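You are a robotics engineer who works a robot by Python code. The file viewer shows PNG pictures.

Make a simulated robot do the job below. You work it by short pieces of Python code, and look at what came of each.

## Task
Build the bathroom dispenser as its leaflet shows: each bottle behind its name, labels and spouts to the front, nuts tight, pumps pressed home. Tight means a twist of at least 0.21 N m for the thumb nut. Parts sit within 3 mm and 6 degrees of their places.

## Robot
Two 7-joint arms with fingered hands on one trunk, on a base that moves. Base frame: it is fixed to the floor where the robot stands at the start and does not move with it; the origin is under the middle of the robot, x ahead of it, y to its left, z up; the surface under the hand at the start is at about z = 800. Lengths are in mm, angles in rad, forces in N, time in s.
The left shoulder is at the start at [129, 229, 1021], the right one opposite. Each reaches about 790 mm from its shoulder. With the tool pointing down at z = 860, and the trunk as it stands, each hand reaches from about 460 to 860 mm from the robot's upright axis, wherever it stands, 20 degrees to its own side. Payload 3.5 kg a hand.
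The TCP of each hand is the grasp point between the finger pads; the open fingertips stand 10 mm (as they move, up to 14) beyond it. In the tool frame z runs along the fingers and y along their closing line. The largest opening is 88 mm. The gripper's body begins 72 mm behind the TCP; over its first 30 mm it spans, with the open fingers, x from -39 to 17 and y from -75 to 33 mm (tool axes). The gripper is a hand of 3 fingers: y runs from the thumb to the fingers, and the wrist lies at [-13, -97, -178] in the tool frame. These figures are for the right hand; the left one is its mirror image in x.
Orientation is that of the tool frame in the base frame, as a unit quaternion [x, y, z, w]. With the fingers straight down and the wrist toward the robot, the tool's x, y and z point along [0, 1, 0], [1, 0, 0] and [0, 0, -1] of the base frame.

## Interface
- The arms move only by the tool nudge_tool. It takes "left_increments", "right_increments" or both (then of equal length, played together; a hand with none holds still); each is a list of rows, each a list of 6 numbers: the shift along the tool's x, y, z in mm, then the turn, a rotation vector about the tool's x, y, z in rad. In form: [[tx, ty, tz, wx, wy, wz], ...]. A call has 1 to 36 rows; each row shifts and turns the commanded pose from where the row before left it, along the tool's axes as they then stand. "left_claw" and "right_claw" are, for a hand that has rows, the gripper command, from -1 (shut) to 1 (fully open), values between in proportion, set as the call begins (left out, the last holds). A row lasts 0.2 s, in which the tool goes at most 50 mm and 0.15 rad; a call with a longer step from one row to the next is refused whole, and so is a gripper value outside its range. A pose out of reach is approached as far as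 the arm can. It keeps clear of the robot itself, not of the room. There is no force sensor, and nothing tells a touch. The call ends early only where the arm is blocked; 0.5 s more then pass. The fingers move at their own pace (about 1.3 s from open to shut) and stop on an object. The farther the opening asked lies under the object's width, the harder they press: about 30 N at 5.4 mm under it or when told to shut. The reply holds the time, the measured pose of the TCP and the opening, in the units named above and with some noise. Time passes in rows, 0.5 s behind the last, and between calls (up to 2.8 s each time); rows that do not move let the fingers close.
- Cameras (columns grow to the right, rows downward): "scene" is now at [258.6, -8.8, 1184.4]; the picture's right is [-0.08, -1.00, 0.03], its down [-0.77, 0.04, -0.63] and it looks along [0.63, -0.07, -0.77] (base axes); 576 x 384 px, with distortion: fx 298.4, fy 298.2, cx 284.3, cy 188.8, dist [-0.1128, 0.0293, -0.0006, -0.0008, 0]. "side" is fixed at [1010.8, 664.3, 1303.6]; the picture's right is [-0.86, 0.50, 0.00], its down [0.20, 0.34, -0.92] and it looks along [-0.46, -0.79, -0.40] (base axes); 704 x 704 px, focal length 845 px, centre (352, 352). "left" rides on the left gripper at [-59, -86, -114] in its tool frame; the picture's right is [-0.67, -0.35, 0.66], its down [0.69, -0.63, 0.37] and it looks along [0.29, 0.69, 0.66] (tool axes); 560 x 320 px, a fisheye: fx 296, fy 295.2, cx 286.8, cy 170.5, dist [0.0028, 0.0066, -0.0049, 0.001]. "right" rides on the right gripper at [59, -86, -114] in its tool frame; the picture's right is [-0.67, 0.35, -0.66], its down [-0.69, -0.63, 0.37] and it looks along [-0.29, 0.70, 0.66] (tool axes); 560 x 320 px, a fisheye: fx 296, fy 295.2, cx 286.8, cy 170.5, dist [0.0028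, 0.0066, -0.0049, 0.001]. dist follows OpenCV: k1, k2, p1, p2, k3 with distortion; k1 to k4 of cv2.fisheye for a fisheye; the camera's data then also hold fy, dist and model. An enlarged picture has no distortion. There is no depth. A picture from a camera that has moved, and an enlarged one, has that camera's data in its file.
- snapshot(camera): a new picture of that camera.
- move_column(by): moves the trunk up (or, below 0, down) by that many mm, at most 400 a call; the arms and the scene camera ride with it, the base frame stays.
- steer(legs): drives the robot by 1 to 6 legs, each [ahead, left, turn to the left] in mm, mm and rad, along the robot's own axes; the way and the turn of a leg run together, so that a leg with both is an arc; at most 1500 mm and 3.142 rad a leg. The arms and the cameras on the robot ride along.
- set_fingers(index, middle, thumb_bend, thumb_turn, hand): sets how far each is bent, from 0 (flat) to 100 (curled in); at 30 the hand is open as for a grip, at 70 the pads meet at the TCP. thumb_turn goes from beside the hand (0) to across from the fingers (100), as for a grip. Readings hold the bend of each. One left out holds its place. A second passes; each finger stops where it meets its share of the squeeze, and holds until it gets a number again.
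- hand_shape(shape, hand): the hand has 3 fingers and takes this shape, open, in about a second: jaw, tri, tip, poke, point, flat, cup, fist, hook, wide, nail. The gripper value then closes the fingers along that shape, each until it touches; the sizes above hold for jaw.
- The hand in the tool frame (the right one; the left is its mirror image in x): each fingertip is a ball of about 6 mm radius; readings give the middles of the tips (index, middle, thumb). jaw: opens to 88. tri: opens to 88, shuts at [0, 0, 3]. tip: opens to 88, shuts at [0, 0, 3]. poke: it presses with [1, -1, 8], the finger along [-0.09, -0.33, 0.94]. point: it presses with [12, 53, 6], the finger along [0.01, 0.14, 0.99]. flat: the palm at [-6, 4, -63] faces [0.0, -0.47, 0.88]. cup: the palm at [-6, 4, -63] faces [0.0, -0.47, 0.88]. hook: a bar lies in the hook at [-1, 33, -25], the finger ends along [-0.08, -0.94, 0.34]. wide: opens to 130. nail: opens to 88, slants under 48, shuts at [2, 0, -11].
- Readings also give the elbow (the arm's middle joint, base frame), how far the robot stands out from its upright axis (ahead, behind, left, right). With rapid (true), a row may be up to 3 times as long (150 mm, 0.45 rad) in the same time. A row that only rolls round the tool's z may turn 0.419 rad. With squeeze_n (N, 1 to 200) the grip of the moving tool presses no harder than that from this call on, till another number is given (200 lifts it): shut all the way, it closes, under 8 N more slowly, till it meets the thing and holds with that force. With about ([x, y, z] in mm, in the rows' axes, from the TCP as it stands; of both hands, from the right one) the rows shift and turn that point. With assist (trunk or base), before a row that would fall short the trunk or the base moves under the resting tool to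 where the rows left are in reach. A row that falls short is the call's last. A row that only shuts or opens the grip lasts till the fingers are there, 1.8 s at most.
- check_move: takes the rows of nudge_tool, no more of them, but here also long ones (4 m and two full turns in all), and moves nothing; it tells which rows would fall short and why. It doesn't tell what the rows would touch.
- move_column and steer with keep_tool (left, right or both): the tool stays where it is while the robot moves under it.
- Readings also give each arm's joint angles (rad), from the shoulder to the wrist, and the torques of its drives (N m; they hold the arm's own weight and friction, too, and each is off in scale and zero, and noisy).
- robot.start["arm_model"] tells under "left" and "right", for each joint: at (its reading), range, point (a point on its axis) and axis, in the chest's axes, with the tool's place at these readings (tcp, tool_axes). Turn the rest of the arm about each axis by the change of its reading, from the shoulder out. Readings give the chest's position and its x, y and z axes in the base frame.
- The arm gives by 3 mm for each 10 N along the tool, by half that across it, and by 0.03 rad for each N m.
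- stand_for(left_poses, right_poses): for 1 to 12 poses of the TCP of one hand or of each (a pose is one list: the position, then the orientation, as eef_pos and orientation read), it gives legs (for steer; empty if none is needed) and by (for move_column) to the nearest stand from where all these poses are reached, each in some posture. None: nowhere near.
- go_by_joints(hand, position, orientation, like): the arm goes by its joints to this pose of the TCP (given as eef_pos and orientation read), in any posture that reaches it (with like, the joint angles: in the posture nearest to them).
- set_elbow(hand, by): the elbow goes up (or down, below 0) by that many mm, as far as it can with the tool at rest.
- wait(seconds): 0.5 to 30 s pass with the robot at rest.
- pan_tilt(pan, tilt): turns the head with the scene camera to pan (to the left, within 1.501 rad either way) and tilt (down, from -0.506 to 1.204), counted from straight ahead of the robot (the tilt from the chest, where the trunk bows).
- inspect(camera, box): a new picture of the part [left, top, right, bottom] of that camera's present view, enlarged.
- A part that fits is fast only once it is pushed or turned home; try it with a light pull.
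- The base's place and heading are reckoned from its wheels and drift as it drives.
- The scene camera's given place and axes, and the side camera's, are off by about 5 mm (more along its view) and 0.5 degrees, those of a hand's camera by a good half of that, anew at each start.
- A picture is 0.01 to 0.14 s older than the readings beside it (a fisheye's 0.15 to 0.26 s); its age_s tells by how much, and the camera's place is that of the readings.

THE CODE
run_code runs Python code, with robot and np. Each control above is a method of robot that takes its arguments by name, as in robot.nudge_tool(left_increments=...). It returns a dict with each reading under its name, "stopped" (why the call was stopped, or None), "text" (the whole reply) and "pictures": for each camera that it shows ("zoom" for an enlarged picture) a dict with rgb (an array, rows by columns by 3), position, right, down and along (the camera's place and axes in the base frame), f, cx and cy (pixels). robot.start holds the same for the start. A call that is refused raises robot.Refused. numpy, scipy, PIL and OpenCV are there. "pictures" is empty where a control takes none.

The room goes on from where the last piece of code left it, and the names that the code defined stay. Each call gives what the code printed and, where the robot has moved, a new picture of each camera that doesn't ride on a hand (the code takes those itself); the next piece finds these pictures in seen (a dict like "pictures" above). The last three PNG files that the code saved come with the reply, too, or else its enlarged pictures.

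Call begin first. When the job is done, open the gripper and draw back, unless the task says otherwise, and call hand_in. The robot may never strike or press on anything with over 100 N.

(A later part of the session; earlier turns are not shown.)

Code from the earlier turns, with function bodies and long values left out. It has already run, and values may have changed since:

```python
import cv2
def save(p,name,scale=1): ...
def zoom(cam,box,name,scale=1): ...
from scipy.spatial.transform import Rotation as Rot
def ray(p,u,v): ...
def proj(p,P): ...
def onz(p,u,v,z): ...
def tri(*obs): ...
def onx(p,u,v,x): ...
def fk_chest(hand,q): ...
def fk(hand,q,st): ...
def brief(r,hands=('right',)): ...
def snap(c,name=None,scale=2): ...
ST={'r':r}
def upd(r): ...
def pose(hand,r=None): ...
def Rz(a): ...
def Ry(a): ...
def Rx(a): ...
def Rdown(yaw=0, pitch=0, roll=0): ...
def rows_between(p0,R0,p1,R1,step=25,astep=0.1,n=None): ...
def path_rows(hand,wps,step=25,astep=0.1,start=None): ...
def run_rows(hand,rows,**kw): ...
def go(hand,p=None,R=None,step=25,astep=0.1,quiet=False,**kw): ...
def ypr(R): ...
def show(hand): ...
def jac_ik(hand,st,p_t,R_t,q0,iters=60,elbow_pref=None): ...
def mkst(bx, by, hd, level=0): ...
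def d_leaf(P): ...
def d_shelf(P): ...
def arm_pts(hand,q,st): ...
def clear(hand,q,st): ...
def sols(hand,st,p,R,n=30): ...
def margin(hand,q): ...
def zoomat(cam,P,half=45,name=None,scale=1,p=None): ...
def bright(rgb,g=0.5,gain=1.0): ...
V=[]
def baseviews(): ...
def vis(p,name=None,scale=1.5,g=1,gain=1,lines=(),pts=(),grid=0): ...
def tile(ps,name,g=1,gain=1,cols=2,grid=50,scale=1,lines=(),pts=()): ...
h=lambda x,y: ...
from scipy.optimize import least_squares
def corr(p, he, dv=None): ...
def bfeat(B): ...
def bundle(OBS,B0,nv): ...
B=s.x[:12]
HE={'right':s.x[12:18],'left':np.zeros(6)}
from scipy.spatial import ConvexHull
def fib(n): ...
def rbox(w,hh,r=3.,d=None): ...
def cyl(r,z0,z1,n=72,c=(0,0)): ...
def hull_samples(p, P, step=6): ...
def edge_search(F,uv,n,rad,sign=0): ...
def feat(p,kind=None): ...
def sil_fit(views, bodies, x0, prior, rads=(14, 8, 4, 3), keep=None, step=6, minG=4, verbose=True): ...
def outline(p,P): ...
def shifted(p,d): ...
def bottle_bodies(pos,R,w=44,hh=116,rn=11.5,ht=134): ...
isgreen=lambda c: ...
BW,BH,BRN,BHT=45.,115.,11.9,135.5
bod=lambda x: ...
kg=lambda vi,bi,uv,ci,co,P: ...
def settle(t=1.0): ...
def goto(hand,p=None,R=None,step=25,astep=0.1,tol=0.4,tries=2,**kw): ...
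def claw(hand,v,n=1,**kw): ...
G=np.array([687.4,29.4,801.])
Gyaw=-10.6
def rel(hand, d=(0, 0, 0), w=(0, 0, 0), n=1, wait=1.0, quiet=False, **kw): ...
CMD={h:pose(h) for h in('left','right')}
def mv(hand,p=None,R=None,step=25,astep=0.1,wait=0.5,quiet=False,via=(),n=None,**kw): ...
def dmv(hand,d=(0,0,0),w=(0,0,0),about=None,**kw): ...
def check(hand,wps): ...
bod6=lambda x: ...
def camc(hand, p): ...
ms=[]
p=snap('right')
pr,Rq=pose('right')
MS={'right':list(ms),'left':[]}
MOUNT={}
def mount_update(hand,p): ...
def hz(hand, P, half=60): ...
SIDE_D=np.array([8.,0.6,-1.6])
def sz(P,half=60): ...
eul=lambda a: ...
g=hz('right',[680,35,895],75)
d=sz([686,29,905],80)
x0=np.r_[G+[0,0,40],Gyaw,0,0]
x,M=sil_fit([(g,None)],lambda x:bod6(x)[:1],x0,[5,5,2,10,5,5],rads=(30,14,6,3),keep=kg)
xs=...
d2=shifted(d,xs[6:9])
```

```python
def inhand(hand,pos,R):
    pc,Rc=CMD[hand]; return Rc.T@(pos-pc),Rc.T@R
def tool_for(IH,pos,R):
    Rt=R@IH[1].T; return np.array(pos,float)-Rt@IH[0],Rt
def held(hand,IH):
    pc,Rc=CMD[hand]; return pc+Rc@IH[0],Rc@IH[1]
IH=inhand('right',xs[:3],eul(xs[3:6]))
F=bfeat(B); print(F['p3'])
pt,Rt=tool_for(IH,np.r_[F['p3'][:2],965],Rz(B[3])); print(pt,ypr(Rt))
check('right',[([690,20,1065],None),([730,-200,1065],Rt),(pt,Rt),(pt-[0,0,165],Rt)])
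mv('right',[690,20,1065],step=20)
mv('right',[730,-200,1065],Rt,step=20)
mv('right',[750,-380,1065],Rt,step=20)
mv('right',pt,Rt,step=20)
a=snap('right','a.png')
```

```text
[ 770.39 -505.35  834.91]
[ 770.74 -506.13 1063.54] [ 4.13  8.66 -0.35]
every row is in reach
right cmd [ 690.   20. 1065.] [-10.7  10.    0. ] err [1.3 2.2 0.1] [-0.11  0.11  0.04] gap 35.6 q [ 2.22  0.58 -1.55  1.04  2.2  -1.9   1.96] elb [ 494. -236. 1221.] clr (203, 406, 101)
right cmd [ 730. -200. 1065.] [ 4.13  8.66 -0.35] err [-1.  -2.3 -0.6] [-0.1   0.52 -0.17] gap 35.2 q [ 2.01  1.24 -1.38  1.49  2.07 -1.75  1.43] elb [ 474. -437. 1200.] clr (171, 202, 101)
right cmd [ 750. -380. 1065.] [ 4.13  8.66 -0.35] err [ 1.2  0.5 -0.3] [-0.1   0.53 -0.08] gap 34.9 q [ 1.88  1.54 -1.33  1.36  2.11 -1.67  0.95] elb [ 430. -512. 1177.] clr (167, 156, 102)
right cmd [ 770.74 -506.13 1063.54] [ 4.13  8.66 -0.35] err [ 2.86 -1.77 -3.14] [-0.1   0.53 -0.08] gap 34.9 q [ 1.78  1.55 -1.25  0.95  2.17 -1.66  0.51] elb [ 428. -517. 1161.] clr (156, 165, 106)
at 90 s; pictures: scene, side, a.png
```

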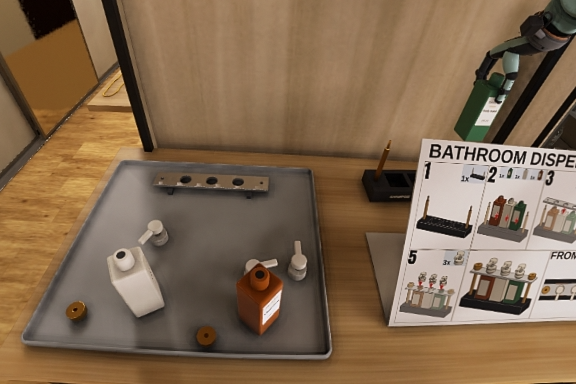

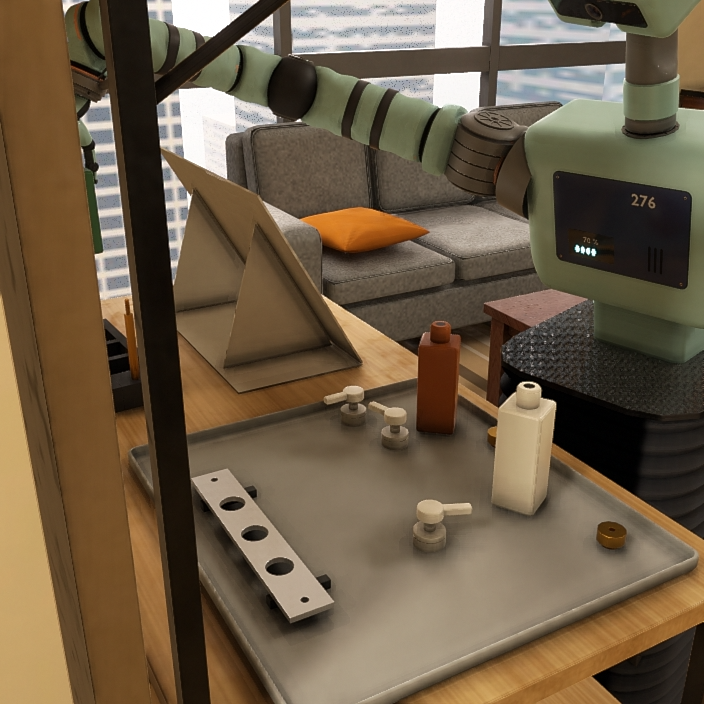

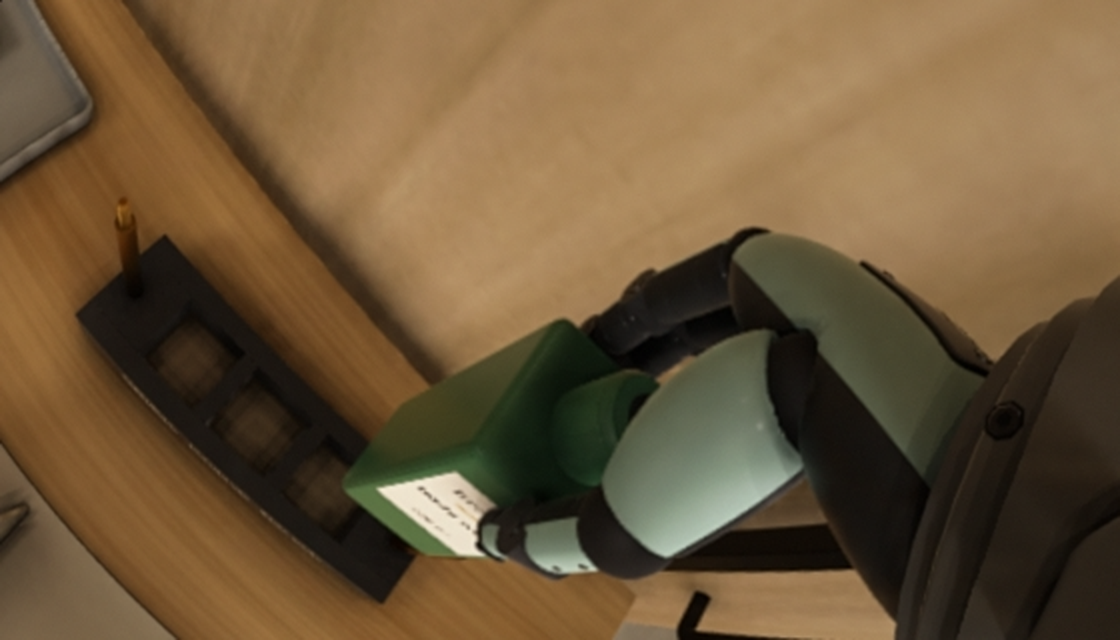

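```python
def elbow(hand,by):
    r=upd(robot.set_elbow(hand=hand,by=by)); settle(0.5); rr=ST['r']; p,R=pose(hand)
    print('elbow',np.array(rr[hand+'_elbow']).round(),'q',np.array(rr[hand+'_joint angles']),'err',p-CMD[hand][0],'clr',clear(hand,rr[hand+'_joint angles'],rr),r['stopped'])
elbow('right',80)
dmv('right',(0,0,-50),step=15)
dmv('right',(0,0,-30),step=15)
```

```text
elbow [ 419. -492. 1234.] q [ 2.47  1.46 -2.5   0.93  2.64 -1.29  0.24] err [ 2.96 -1.67 -3.04] clr (195, 165, 106) None
right cmd [ 770.74 -506.13 1013.54] [ 4.13  8.66 -0.35] err [ 3.16  0.83 -2.74] [-0.1   0.53 -0.08] gap 35.1 q [ 2.3   1.55 -2.27  1.06  2.44 -1.2   0.3 ] elb [ 415. -513. 1210.] clr (153, 129, 151)
right cmd [ 770.74 -506.13  983.54] [ 4.13  8.66 -0.35] err [ 0.76  0.63 -2.84] [-0.1   0.53 -0.08] gap 35.1 q [ 2.14  1.59 -2.1   1.12  2.33 -1.16  0.34] elb [ 415. -522. 1186.] clr (128, 114, 177)
at 95 s; pictures: scene, side
```

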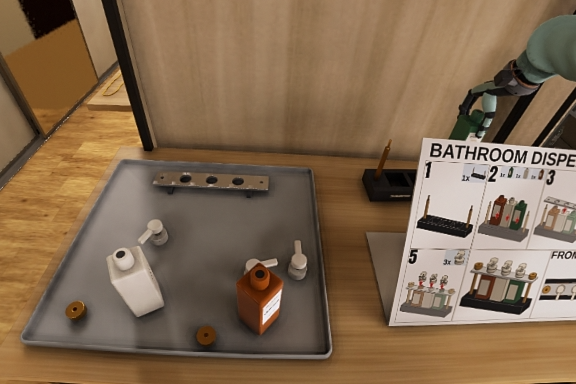

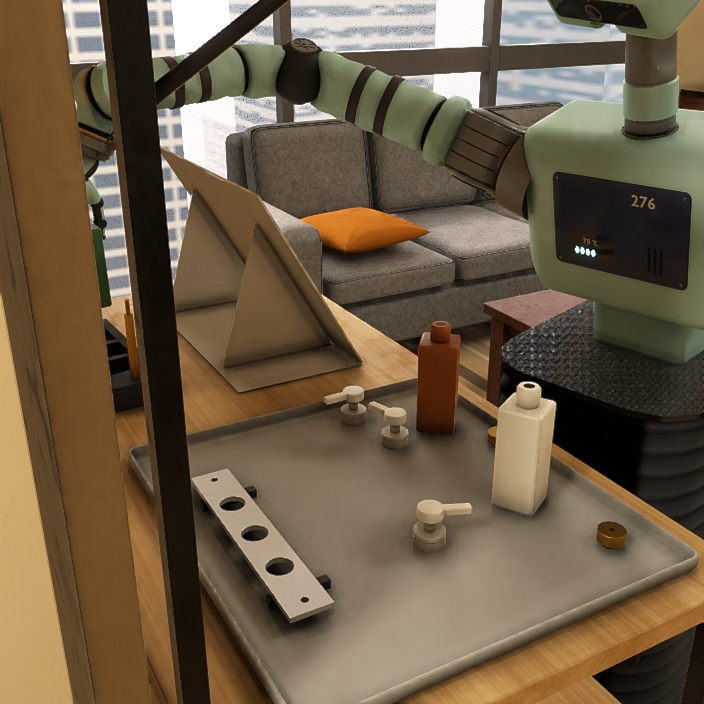

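```python
def base_lines(B):
    F=bfeat(B);E=[('FL','FR'),('FR','BR'),('BR','BL'),('BL','FL')]
    for k in '123': E+=[('p'+k+a,'p'+k+b) for a,b in(('FL','FR'),('FR','BR'),('BR','BL'),('BL','FL'))]
    return [np.array([F[a],F[b]]) for a,b in E]
PR=6.2
def post_bodies(B):
    F=bfeat(B);out=[]
    for k in 'LR':
        c=F['sh'+k]; out.append(cyl(PR,B[2],c[2],36,c[:2])); out.append(np.r_[cyl(3,c[2],F['stud'+k][2]-1,36,c[:2]),cyl(2,F['stud'+k][2]-.1,F['stud'+k][2],36,c[:2])])
    return out
def inside(poly,uv,m=0): return cv2.pointPolygonTest(poly,(float(uv[0]),float(uv[1])),True)>-m
def poly_of(p,P):
    uv=proj(p,P); return uv[ConvexHull(uv).vertices].astype(np.float32)
def wshift(p,x,c):
    # the same picture, with the world moved by x=(t, rotvec in deg) about c, i.e. the camera moved by the inverse
    R=Rot.from_rotvec(np.radians(x[3:6])).as_matrix(); q=dict(p)
    q['position']=c+R@(np.array(p['position'])-c)+x[:3]
    for k in('right','down','along'): q[k]=R@np.array(p[k])
    return q
def line_matches(p,Fe,lines,rad,occ=(),step=6,minG=2.0,keep=None):
    M=[]
    for li,L in enumerate(lines):
        uv=proj(p,L);d=uv[1]-uv[0];Ln=np.linalg.norm(d);n=np.array([d[1],-d[0]])/Ln
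        if Ln>5000: continue
        for t in np.arange(5,Ln-5,step)/Ln:
            a=uv[0]+d*t
            if any(inside(o,a,rad+2) for o in occ): continue
            e=edge_search(Fe,a,n,rad)
            if e is None or e[1]<minG: continue
            if keep and not keep(e[2],e[3]): continue
            M.append((li,a+n*e[0]))
    return M
def line_res(p,lines,M):
    if not M: return np.zeros(0)
    UV=proj(p,np.concatenate(lines)).reshape(-1,2,2); idx=np.array([m[0] for m in M]);pt=np.array([m[1] for m in M])
    A=UV[idx,0];d=UV[idx,1]-A;d/=np.linalg.norm(d,axis=1)[:,None]
    return (pt-A)[:,0]*d[:,1]-(pt-A)[:,1]*d[:,0]
def fit_cam_base(p,occ_bodies=(),rads=(12,7,4,3),prior=(2,2,1.5,.4,.4,.4),x0=None,verbose=True,lines=None):
    Fe=feat(p);lines=lines or base_lines(B);c=np.array(p['position']);x=np.zeros(6) if x0 is None else np.array(x0,float);prior=np.array(prior)
    for rad in rads:
        q=wshift(p,x,c)
        occ=[poly_of(p,b) for b in occ_bodies]+[poly_of(q,b) for b in post_bodies(B)]
        M=line_matches(q,Fe,lines,rad,occ)
        s=least_squares(lambda x:np.r_[line_res(wshift(p,x,c),lines,M),x/prior],x,loss='cauchy',f_scale=max(1,rad/4));x=s.x
    rr=s.fun[:len(M)]
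    if verbose: print('cam corr',x,'n',len(M),'inl',(np.abs(rr)<1.5).sum(),'med',np.median(np.abs(rr)).round(2))
    return wshift(p,x,c),x
def to_base(pos,R=None):
    o=Rz(-B[3])@(np.array(pos)-B[:3])
    return o if R is None else (o,Rot.from_matrix(Rz(-B[3])@R).as_euler('ZYX',degrees=True))
def fit_bottle(g,pos,R,keep,rads=(20,10,5,3),prior=(3,3,1.5,3,3,3)):
    x,M=sil_fit([(g,None)],lambda x:bod6(x)[:1],np.r_[pos,Rot.from_matrix(R).as_euler('ZYX',degrees=True)],prior,rads=rads,keep=keep)
    return x
def measure_bottle(k,keep,name='a.png'):
    global IH
    pos,R=held('right',IH)
    g=hz('right',pos+[-15,35,-15 if pos[2]>860 else 0],85)
    x=fit_bottle(g,pos,R,keep); IH=inhand('right',x[:3],eul(x[3:6]))
    q,xc=fit_cam_base(g,bod6(x))
    c=np.array(g['position']);dR=Rot.from_rotvec(np.radians(xc[3:])).as_matrix()
    pw=c+dR@(x[:3]-c)+xc[:3];Rw=dR@eul(x[3:6])
    o,a=to_base(pw,Rw);o=o-[0,(2-k)*B[8],0]
    print('bottle bottom relative to pocket',k,o,'ypr',a)
    vis(q,name,2,0.6,1.6,lines=base_lines(B)+[outline(q,b) for b in post_bodies(B)+bottle_bodies(pw,Rw,BW,BH,BRN,BHT)])
    return pw,Rw,q
pw,Rw,q=measure_bottle(3,kg)
```

```text
fit [ 768.18 -505.93  887.56    4.48    1.71    0.97] sd [0.39 0.31 1.63 0.33 0.95 1.49] n 50 inl 49 med 0.1
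cam corr [ 5.29 -0.19 -0.42  0.12  1.11 -0.09] n 377 inl 336 med 0.25
bottle bottom relative to pocket 3 [-1.34 -0.32 50.8 ] ypr [1.08 2.81 1.18]
at 95 s; pictures: a.png
```

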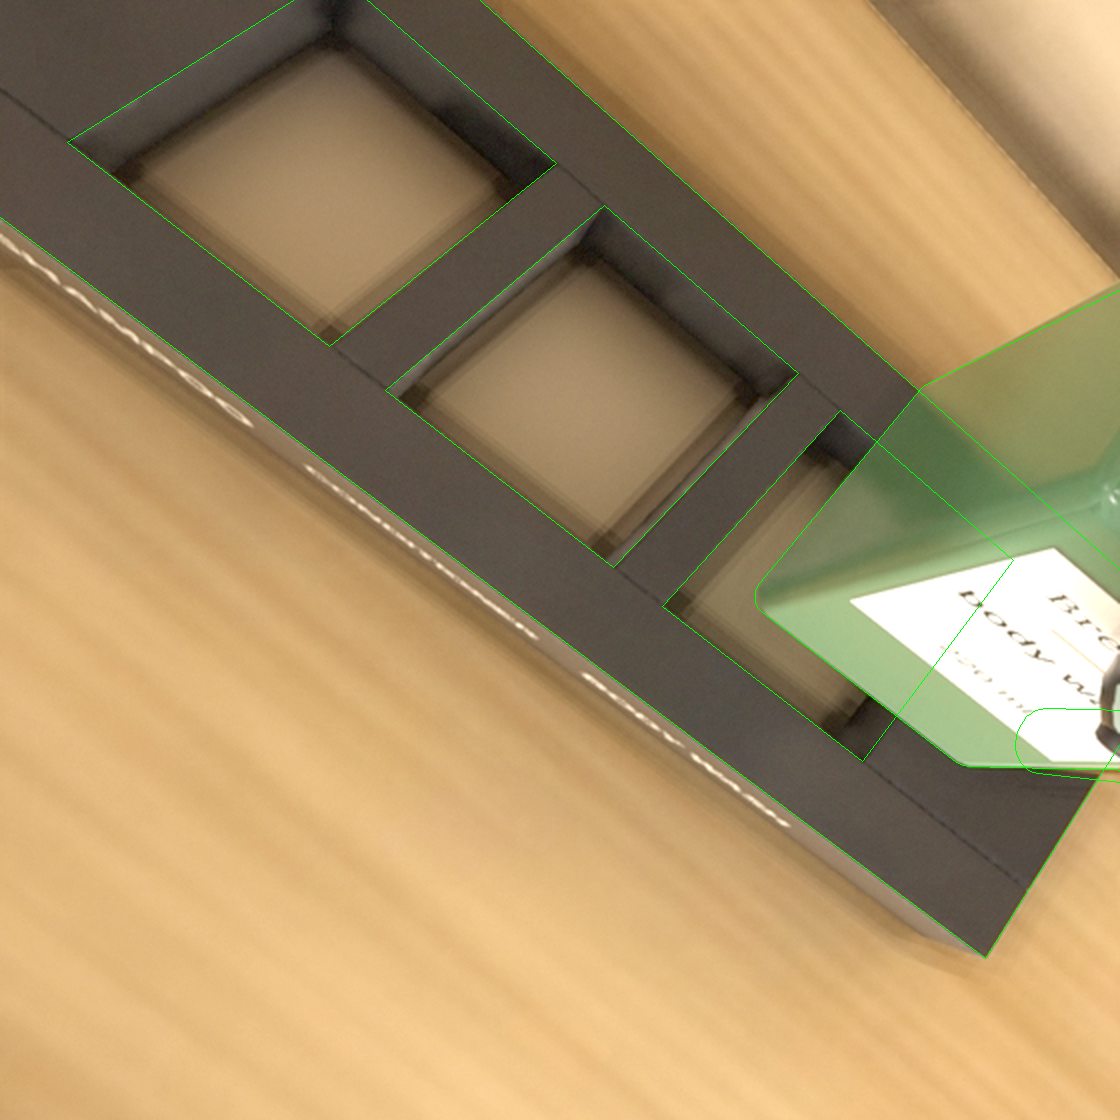

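```python
def zbox(cam,pts,m=8,p=None):
    p=p or snap(cam); uv=np.atleast_2d(proj(p,pts)); H,W=p['rgb'].shape[:2]
    lo=np.maximum(uv.min(0)-m,0);hi=np.minimum(uv.max(0)+m,[W,H])
    return robot.inspect(camera=cam,box=[int(lo[0]),int(lo[1]),int(hi[0]),int(hi[1])])['pictures']['zoom']
def hzs(hand,ptsets,m=8):
    p=snap(hand); mount_update(hand,p)
    return [camc(hand,zbox(hand,P,m,p)) for P in ptsets]
def post_lines(p,B,which='LR'):
    F=bfeat(B);out=[]
    for k in which:
        c=F['sh'+k]; v=c[:2]-np.array(p['position'])[:2]; D=np.linalg.norm(v); v/=D; n=np.array([-v[1],v[0]])
        s=PR/D;cs=np.sqrt(1-s*s)
        for sg in(-1,1):
            xy=c[:2]+PR*(sg*n*cs-v*s); out.append(np.array([np.r_[xy,B[2]+30],np.r_[xy,c[2]-2]]))
    return out
def fit_cam_base(ps,occ_bodies=(),rads=(12,7,4,3),prior=(2,2,1.5,.3,.3,.3),verbose=True,wt=0.5):
    Fes=[feat(p) for p in ps];c=np.array(ps[0]['position']);x=np.zeros(6);prior=np.array(prior)
    for rad in rads:
        Ms=[]
        for p,Fe in zip(ps,Fes):
            q=wshift(p,x,c); occ=[poly_of(p,b) for b in occ_bodies]
            Ms.append((line_matches(q,Fe,base_lines(B),rad*max(1,p['f']/900),occ+[poly_of(q,b) for b in post_bodies(B)],step=8),line_matches(q,Fe,post_lines(q,B),rad*max(1,p['f']/900),occ,step=8)))
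        bl=base_lines(B)
        def res(x):
            r=[]
            for p,(M1,M2) in zip(ps,Ms):
                q=wshift(p,x,c); r+=[line_res(q,bl,M1),line_res(q,post_lines(q,B),M2)]
            return np.r_[np.concatenate(r),x/prior/wt]
        s=least_squares(res,x,loss='cauchy',f_scale=max(1,rad/4));x=s.x
    rr=s.fun[:-6]
    if verbose: print('cam corr',x,'n',[(len(a),len(b)) for a,b in Ms],'inl',(np.abs(rr)<1.5).sum(),'med',np.median(np.abs(rr)).round(2))
    return x
def apply_corr(x,c,pos,R):
    dR=Rot.from_rotvec(np.radians(x[3:6])).as_matrix(); return c+dR@(pos-c)+x[:3],dR@R
def measure_bottle(k,keep,others=()):
    global IH
    pos,R=held('right',IH);F=bfeat(B)
    g,gb,gp=hzs('right',[rbox(BW,BH)[::50]@R.T+pos,np.array([F[n] for n in('FL','BL','FR','p3BR')]),np.array([F['studL'],F['shL']-[0,0,85]])])
    x=fit_bottle(g,pos,R,keep); IH=inhand('right',x[:3],eul(x[3:6]))
    xc=fit_cam_base([gb,gp,g],bod6(x)+list(others))
    c=np.array(g['position']);pw,Rw=apply_corr(xc,c,x[:3],eul(x[3:6]))
    o,a=to_base(pw,Rw);o=o-[0,(2-k)*B[8],0]
    print('bottle bottom relative to pocket',k,o,'ypr',a)
    for p,n in((g,'a.png'),(gb,'b.png')):
        q=wshift(p,xc,c); vis(q,n,1.7,0.6,1.6,lines=base_lines(B)+[outline(q,b) for b in post_bodies(B)+bottle_bodies(pw,Rw,BW,BH,BRN,BHT)])
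    return pw,Rw
pw,Rw=measure_bottle(3,kg)
```

```text
fit [ 768.63 -506.27  886.29    4.33    0.39   -0.63] sd [0.08 0.11 0.45 0.22 0.18 0.13] n 73 inl 70 med 0.15
cam corr [-0.63  0.71 -1.82 -0.08 -0.1  -0.03] n [(215, 11), (45, 30), (124, 7)] inl 372 med 0.44
bottle bottom relative to pocket 3 [-2.05 -0.42 49.75] ypr [ 0.97  0.3  -0.71]
at 95 s; pictures: a.png, b.png
```

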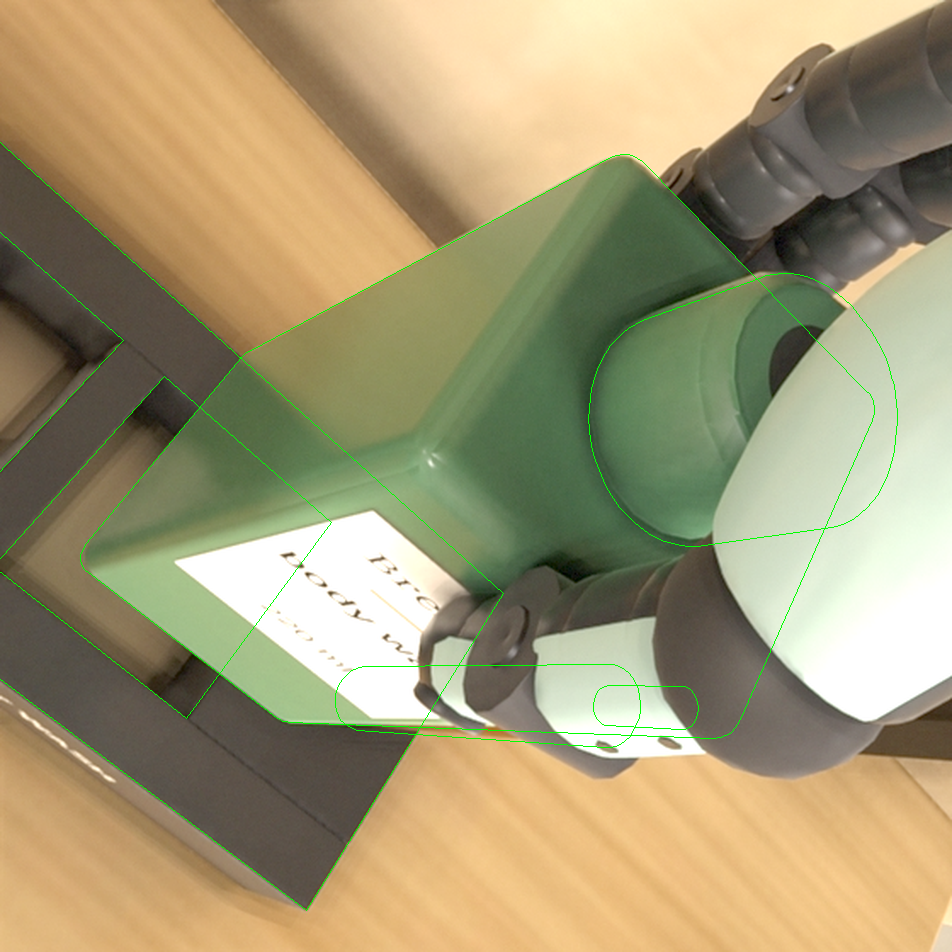

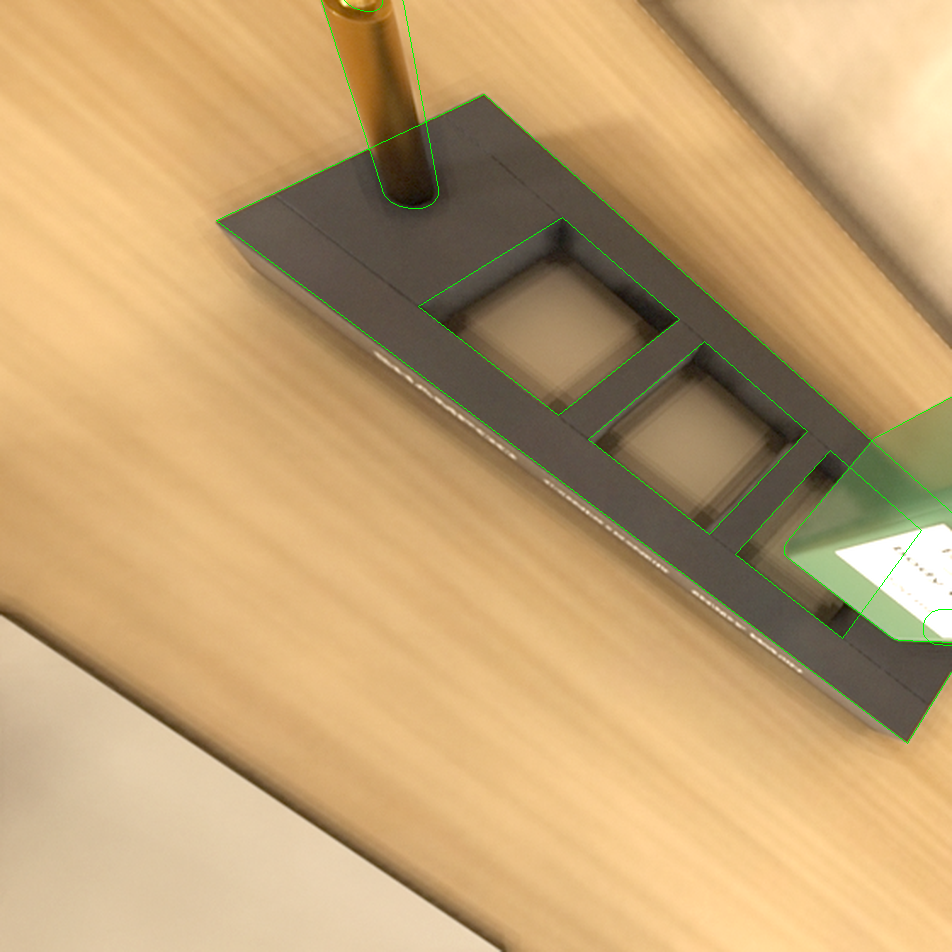

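```python
PR=5.5
def correct_to(hand,pw,Rw,pt,Rt,rot=1.0,**kw):
    # move so that the held thing, measured at (pw,Rw), comes to (pt,Rt)
    pc,Rc=CMD[hand]; ph,Rh=held(hand,IH)
    dR=Rot.from_rotvec(rot*Rot.from_matrix(Rt@Rw.T).as_rotvec()).as_matrix()
    return mv(hand,ph+dR@(pc-ph)+(np.array(pt)-pw),dR@Rc,**kw)
correct_to('right',pw,Rw,F['p3']+[0,0,25],Rz(B[3]),step=10)
elbow('right',60)
dmv('right',(0,0,-17),step=6)
pw,Rw=measure_bottle(3,kg)
```

```text
right cmd [ 772.33 -506.87  958.79] [3.26 8.36 0.37] err [ 1.27 -0.53 -1.99] [0.12 0.47 0.34] gap 35.1 q [ 2.08  1.6  -2.09  1.13  2.33 -1.08  0.31] elb [ 413. -526. 1182.] clr (108, 105, 197)
elbow [ 421. -504. 1206.] q [ 2.31  1.51 -2.52  1.12  2.54 -0.95  0.18] err [ 1.27 -0.43 -1.99] clr (118, 105, 185) None
right cmd [ 772.33 -506.87  941.79] [3.26 8.36 0.37] err [ 0.57 -1.13 -1.99] [0.12 0.47 0.34] gap 34.9 q [ 2.26  1.52 -2.47  1.14  2.5  -0.92  0.18] elb [ 422. -509. 1198.] clr (103, 102, 199)
fit [ 770.54 -504.91  844.07    2.14    0.29    0.13] sd [0.06 0.07 0.28 0.18 0.12 0.12] n 92 inl 89 med 0.12
cam corr [ 0.48 -1.4  -0.67  0.1   0.45  0.42] n [(193, 21), (44, 67), (158, 10)] inl 464 med 0.33
bottle bottom relative to pocket 3 [-0.76  0.    7.86] ypr [-0.76  0.74  0.26]
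at 100 s; pictures: scene, side, a.png, b.png
```

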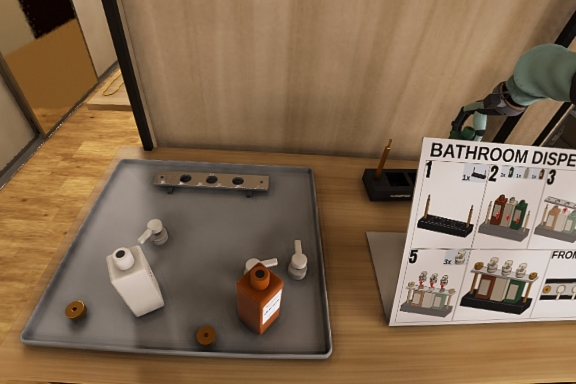

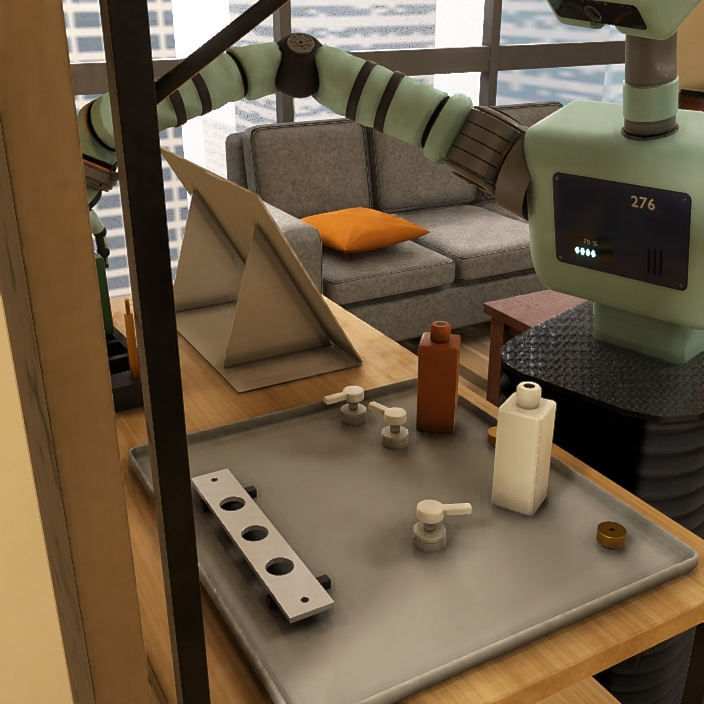

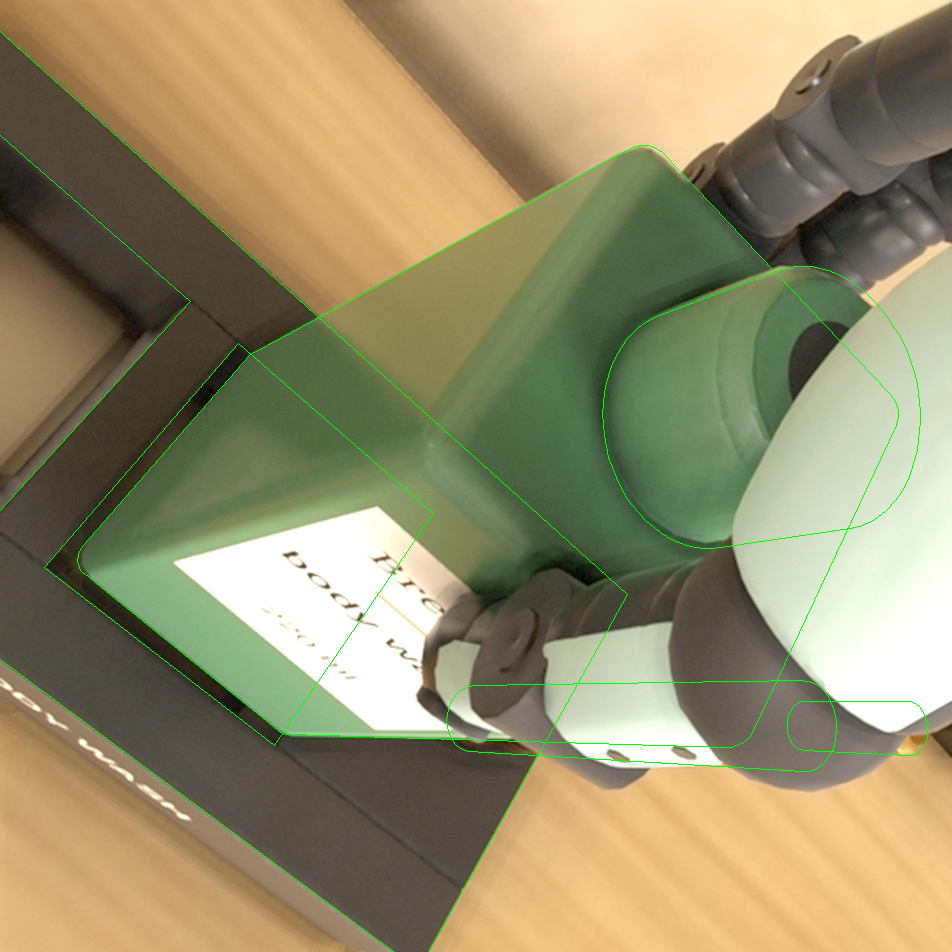

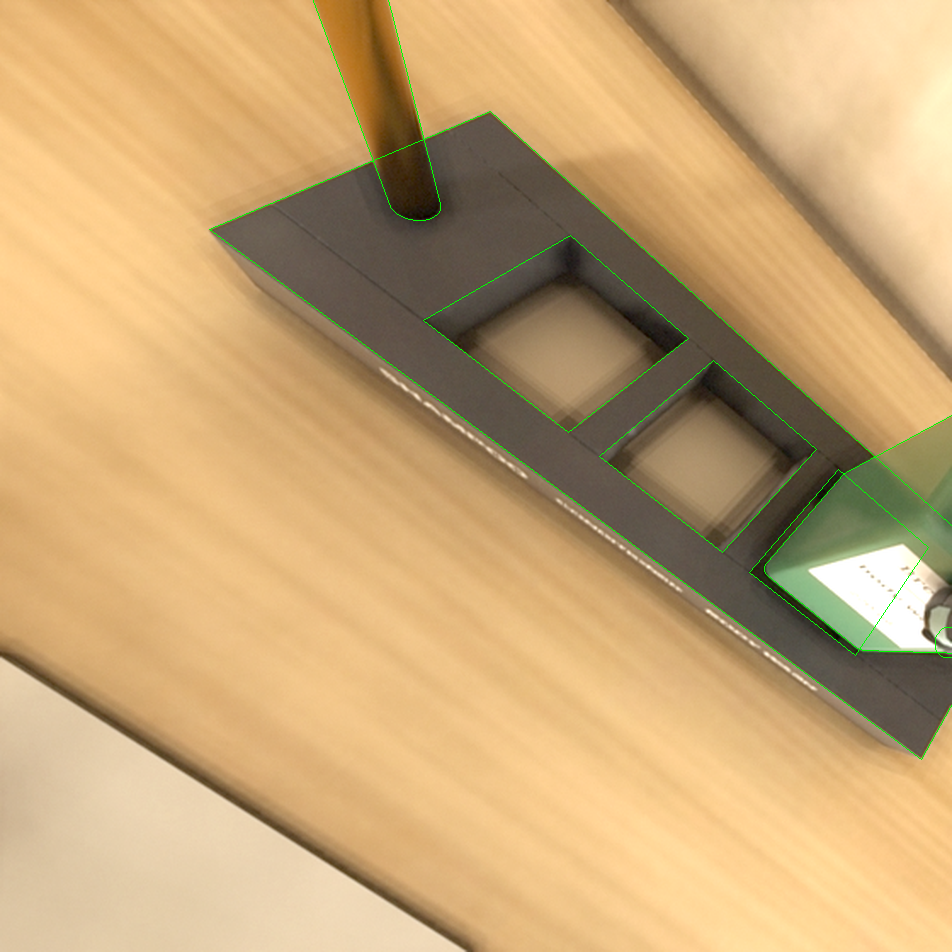

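```python
dmv('right',(0.7,0,-4),(0,0,0.5),step=4)
for i in range(3):
    dmv('right',(0,0,-3.5),step=2); print(np.array(ST['r']['right_joint torques']))
pw,Rw=measure_bottle(3,kg)
```

```text
right cmd [ 773.03 -506.87  937.79] [3.76 8.36 0.37] err [ 2.97 -0.23 -1.59] [ 0.12  0.47 -0.16] gap 34.9 q [ 2.19  1.53 -2.38  1.13  2.47 -0.93  0.2 ] elb [ 422. -512. 1194.] clr (98, 103, 204)
right cmd [ 773.03 -506.87  934.29] [3.76 8.36 0.37] err [ 1.17 -1.13 -2.59] [ 0.12  0.47 -0.16] gap 34.9 q [ 2.12  1.55 -2.28  1.13  2.41 -0.95  0.23] elb [ 425. -514. 1187.] clr (93, 103, 209)
[11.09 -0.93  4.82 -3.02  0.14  0.36  0.08]
right cmd [ 773.03 -506.87  930.79] [3.76 8.36 0.37] err [ 0.27  0.47 -2.39] [ 0.04  0.39 -0.16] gap 34.9 q [ 2.08  1.57 -2.21  1.15  2.37 -0.95  0.26] elb [ 420. -520. 1180.] clr (89, 101, 214)
[10.48 -1.12  5.09 -3.05  0.12  0.39  0.06]
right cmd [ 773.03 -506.87  927.29] [3.76 8.36 0.37] err [ 0.47  0.57 -0.59] [ 0.12  0.47 -0.16] gap 35.0 q [ 2.01  1.58 -2.12  1.15  2.33 -0.98  0.27] elb [ 420. -523. 1178.] clr (86, 102, 218)
[11.09  0.66  5.24 -2.8   0.14  0.49  0.05]
fit [ 770.94 -506.39  828.99    4.21    0.84   -0.12] sd [0.08 0.13 0.38 0.31 0.16 0.13] n 74 inl 60 med 0.21
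cam corr [ 1.61 -0.63 -0.33  0.22  0.44 -0.05] n [(193, 22), (50, 85), (140, 16)] inl 480 med 0.46
bottle bottom relative to pocket 3 [ 0.33 -0.9  -6.99] ypr [0.85 1.26 0.13]
at 105 s; pictures: scene, side, a.png, b.png
```

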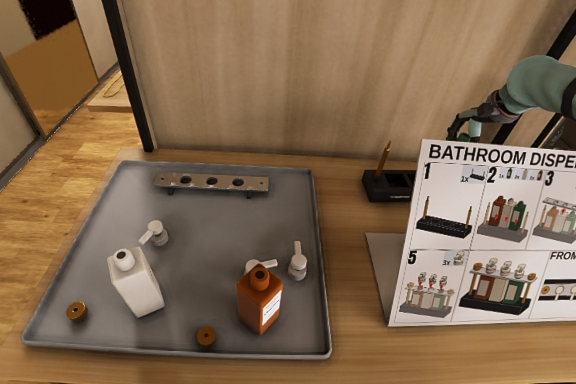

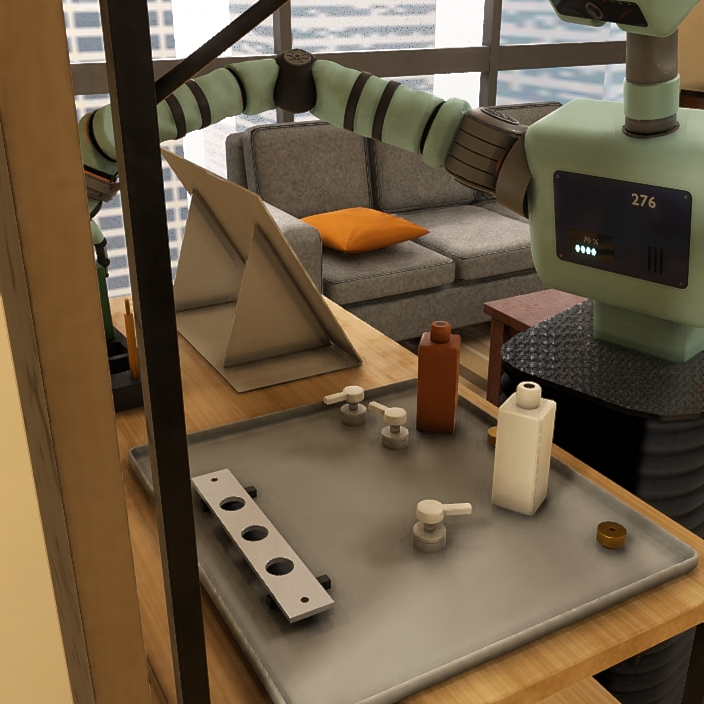

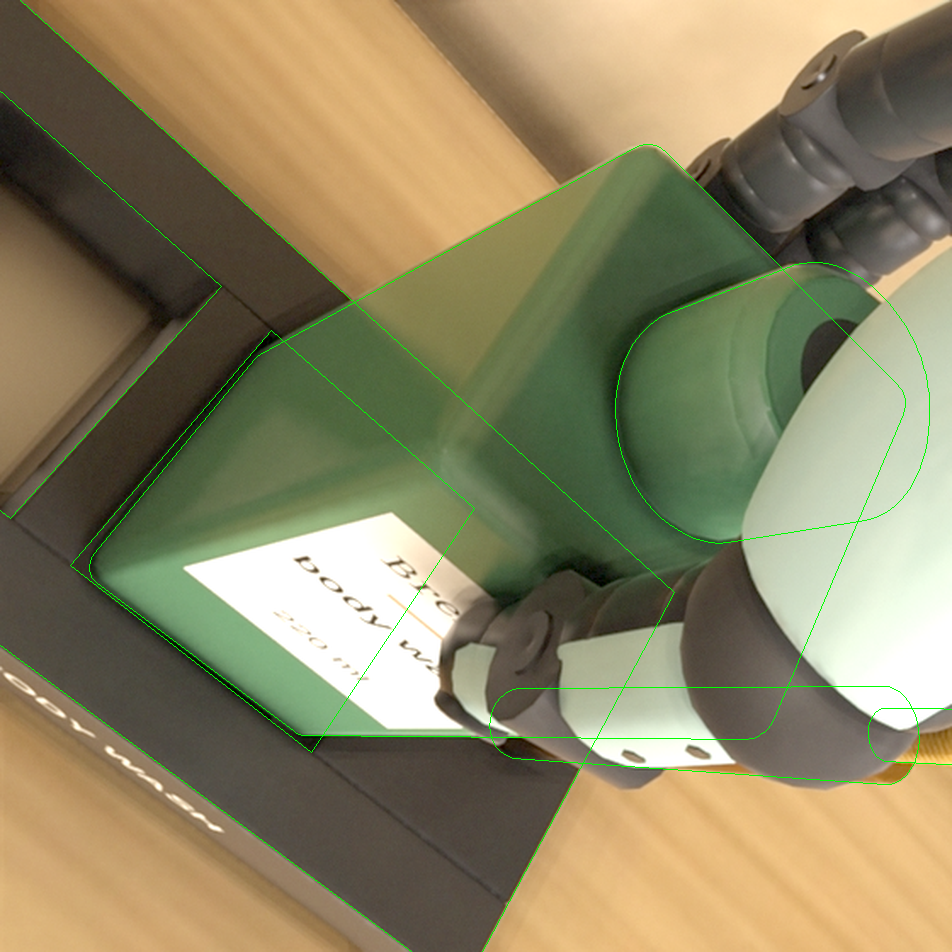

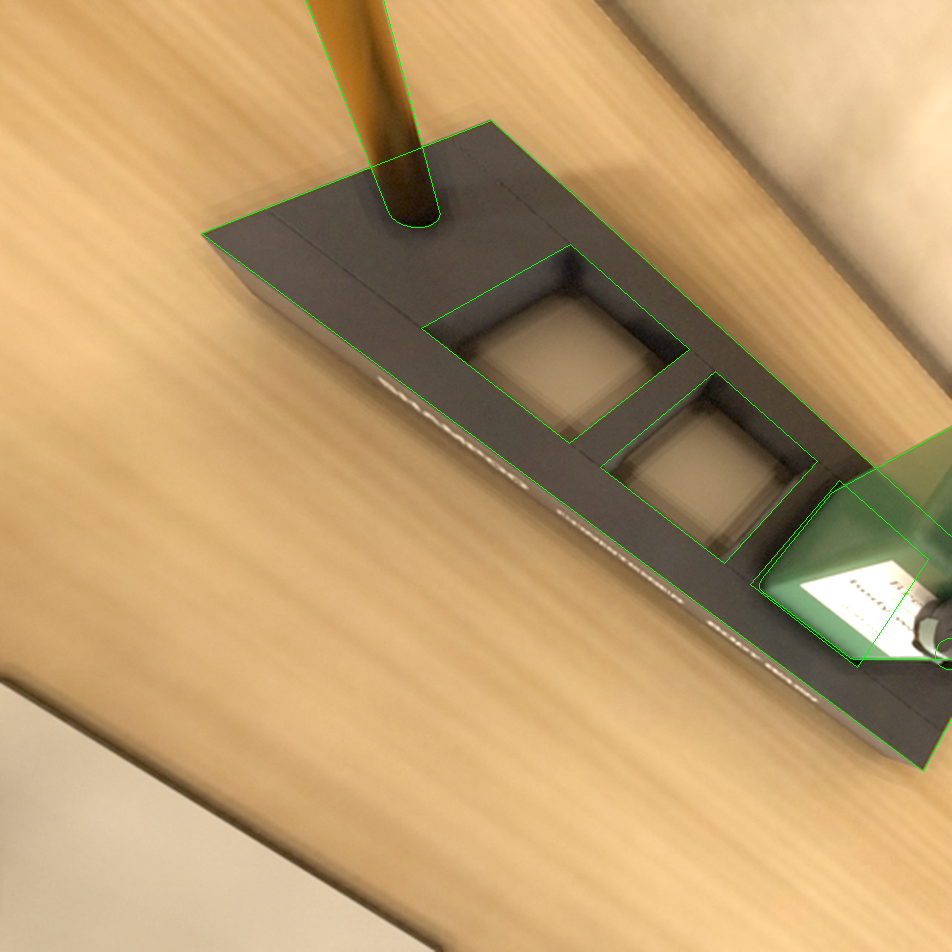

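```python
elbow('right',50)
dmv('right',(-0.3,0.4,-14),step=4); print(np.array(ST['r']['right_joint torques']))
dmv('right',(-0.3,0,-8),step=4); print(np.array(ST['r']['right_joint torques']))
dmv('right',(0,0,-3),step=3); print(np.array(ST['r']['right_joint torques']))
dmv('right',(0,0,-2),step=3); print(np.array(ST['r']['right_joint torques']))
g,gb,gp=hzs('right',[rbox(BW,BH)[::50]@Rz(3).T+F['p3']-[0,0,34],np.array([F[n] for n in('FL','BL','FR','p3BR')]),np.array([F['studL'],F['shL']-[0,0,85]])])
pos,R=held('right',IH); print(pos)
vis(g,'a.png',1.7,0.6,1.6,lines=[outline(g,b) for b in bottle_bodies(pos,R,BW,BH,BRN,BHT)])
xc=fit_cam_base([gb,gp],bottle_bodies(pos,R,BW,BH,BRN,BHT))
print(to_base(*apply_corr(xc,np.array(g['position']),pos,R)))
zoomat('side',[620,-500,1080],75,'b.png')
```

```text
elbow [ 428. -503. 1201.] q [ 2.25  1.49 -2.54  1.14  2.56 -0.85  0.13] err [ 2.37  0.97 -1.19] clr (92, 103, 207) None
right cmd [ 772.73 -506.47  913.29] [3.76 8.36 0.37] err [ 0.87 -0.13 -2.19] [ 0.13  0.15 -0.16] gap 34.7 q [ 2.19  1.51 -2.48  1.16  2.51 -0.82  0.14] elb [ 427. -504. 1188.] clr (80, 103, 218)
[11.09 -2.51  4.5  -3.87  0.22  0.56  0.07]
right cmd [ 772.43 -506.47  905.29] [3.76 8.36 0.37] err [0.87 0.87 0.91] [ 0.14 -0.17 -0.16] gap 35.2 q [ 2.08  1.54 -2.32  1.16  2.41 -0.84  0.2 ] elb [ 427. -517. 1175.] clr (73, 102, 226)
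[ 7.59 -1.07  2.93 -1.78  0.13  0.05  0.03]
right cmd [ 772.43 -506.47  902.29] [3.76 8.36 0.37] err [0.77 1.07 2.11] [ 0.13 -0.33 -0.33] gap 35.7 q [ 2.1   1.54 -2.33  1.17  2.41 -0.83  0.2 ] elb [ 426. -514. 1178.] clr (73, 102, 226)
[ 6.37 -2.01  2.21  0.22  0.31 -0.01  0.05]
right cmd [ 772.43 -506.47  900.29] [3.76 8.36 0.37] err [0.17 0.87 5.51] [ 0.13 -0.33 -0.33] gap 35.8 q [ 2.07  1.55 -2.27  1.17  2.38 -0.85  0.22] elb [ 425. -520. 1178.] clr (72, 101, 228)
[ 4.95 -2.08  1.6   1.07  0.46 -0.45  0.04]
[ 770.34 -505.99  801.99]
cam corr [-1.01  0.81  5.24  0.2  -0.41 -0.14] n [(202, 21), (58, 98)] inl 377 med 0.51
(array([  0.43, -57.09, -27.35]), array([0.75, 0.42, 0.05]))
at 112 s; pictures: scene, side, a.png, b.png
```

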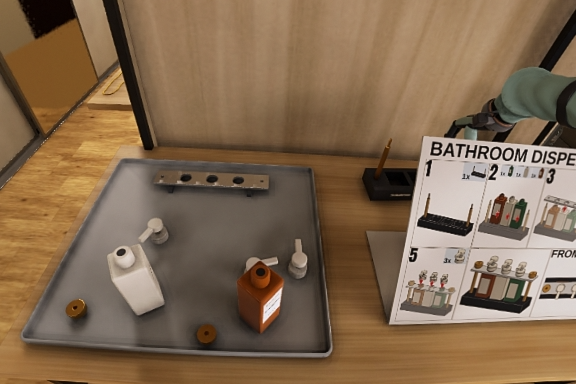

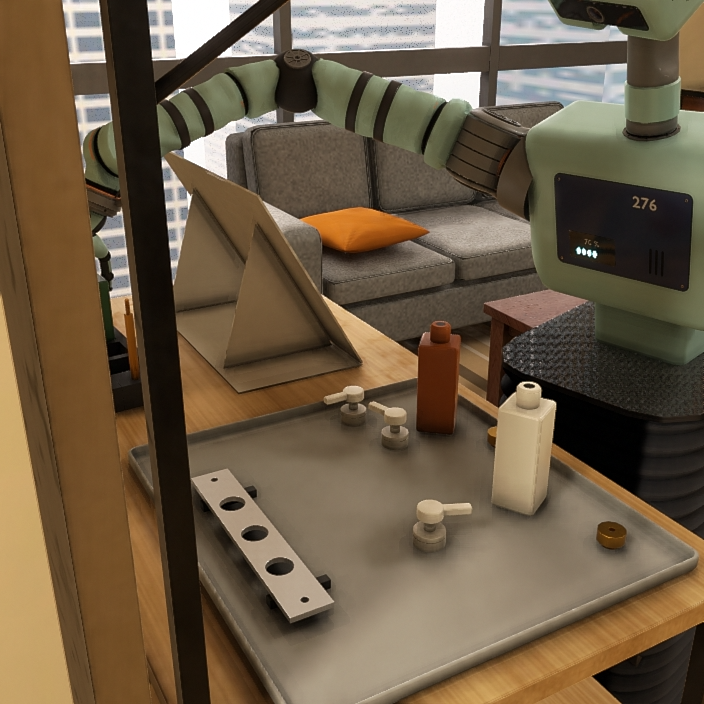

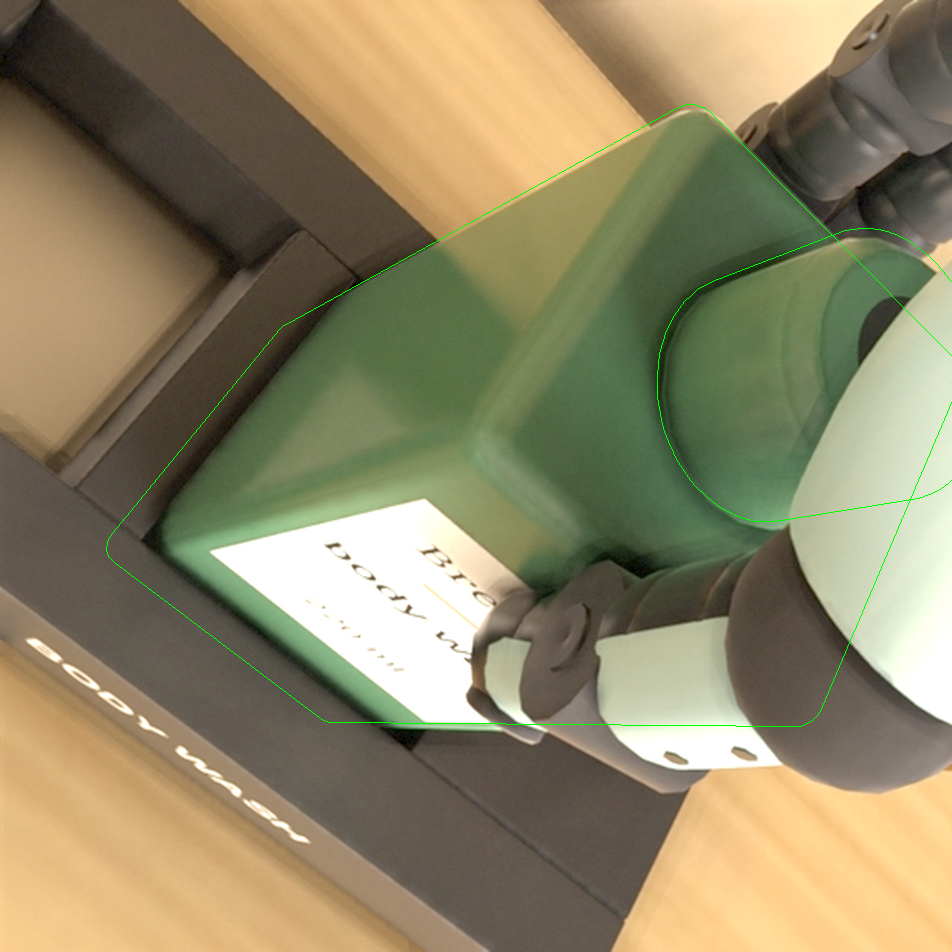

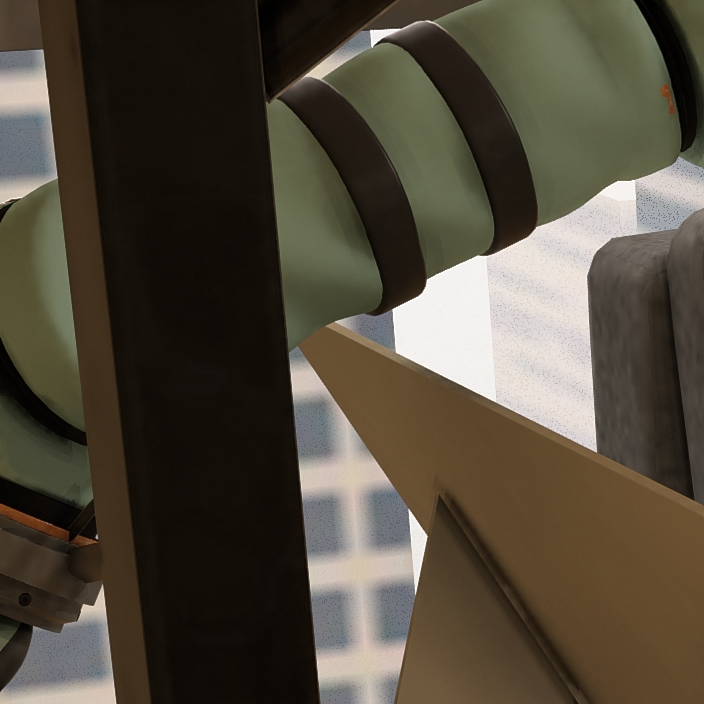

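```python
dmv('right',(0,0,4.5),step=3); print(np.array(ST['r']['right_joint torques']))
q=wshift(gb,xc,np.array(gb['position']))
def floor_lines(dep):
    L=[]
    for k in '12':
        L.append(np.array([F['p'+k+a]-[0,0,dep] for a in('FL','BL','BR','FR')]))
    return L
vis(q,'a.png',2,0.5,1.8,lines=floor_lines(27.4)+floor_lines(33.4))
claw('right',0.45)
settle(0.5)
g=hz('right',F['p3']+[0,0,45],75); vis(g,'b.png',1.5,0.7,1.4)
```

```text
right cmd [ 772.43 -506.47  904.79] [3.76 8.36 0.37] err [0.77 1.07 1.01] [ 0.14 -0.17 -0.16] gap 35.7 q [ 2.03  1.57 -2.2   1.18  2.34 -0.88  0.24] elb [ 425. -521. 1172.] clr (69, 103, 231)
[ 7.85 -0.84  3.6  -1.    0.31  0.07  0.02]
right gap 62.3 tips [[5.3, 37.0, 3.8], [-10.1, 38.4, 3.2], [0.4, -39.1, 2.0]] bend [42.0, 41.0, 41.0, 99.0] None
at 115 s; pictures: scene, side, a.png, b.png
```

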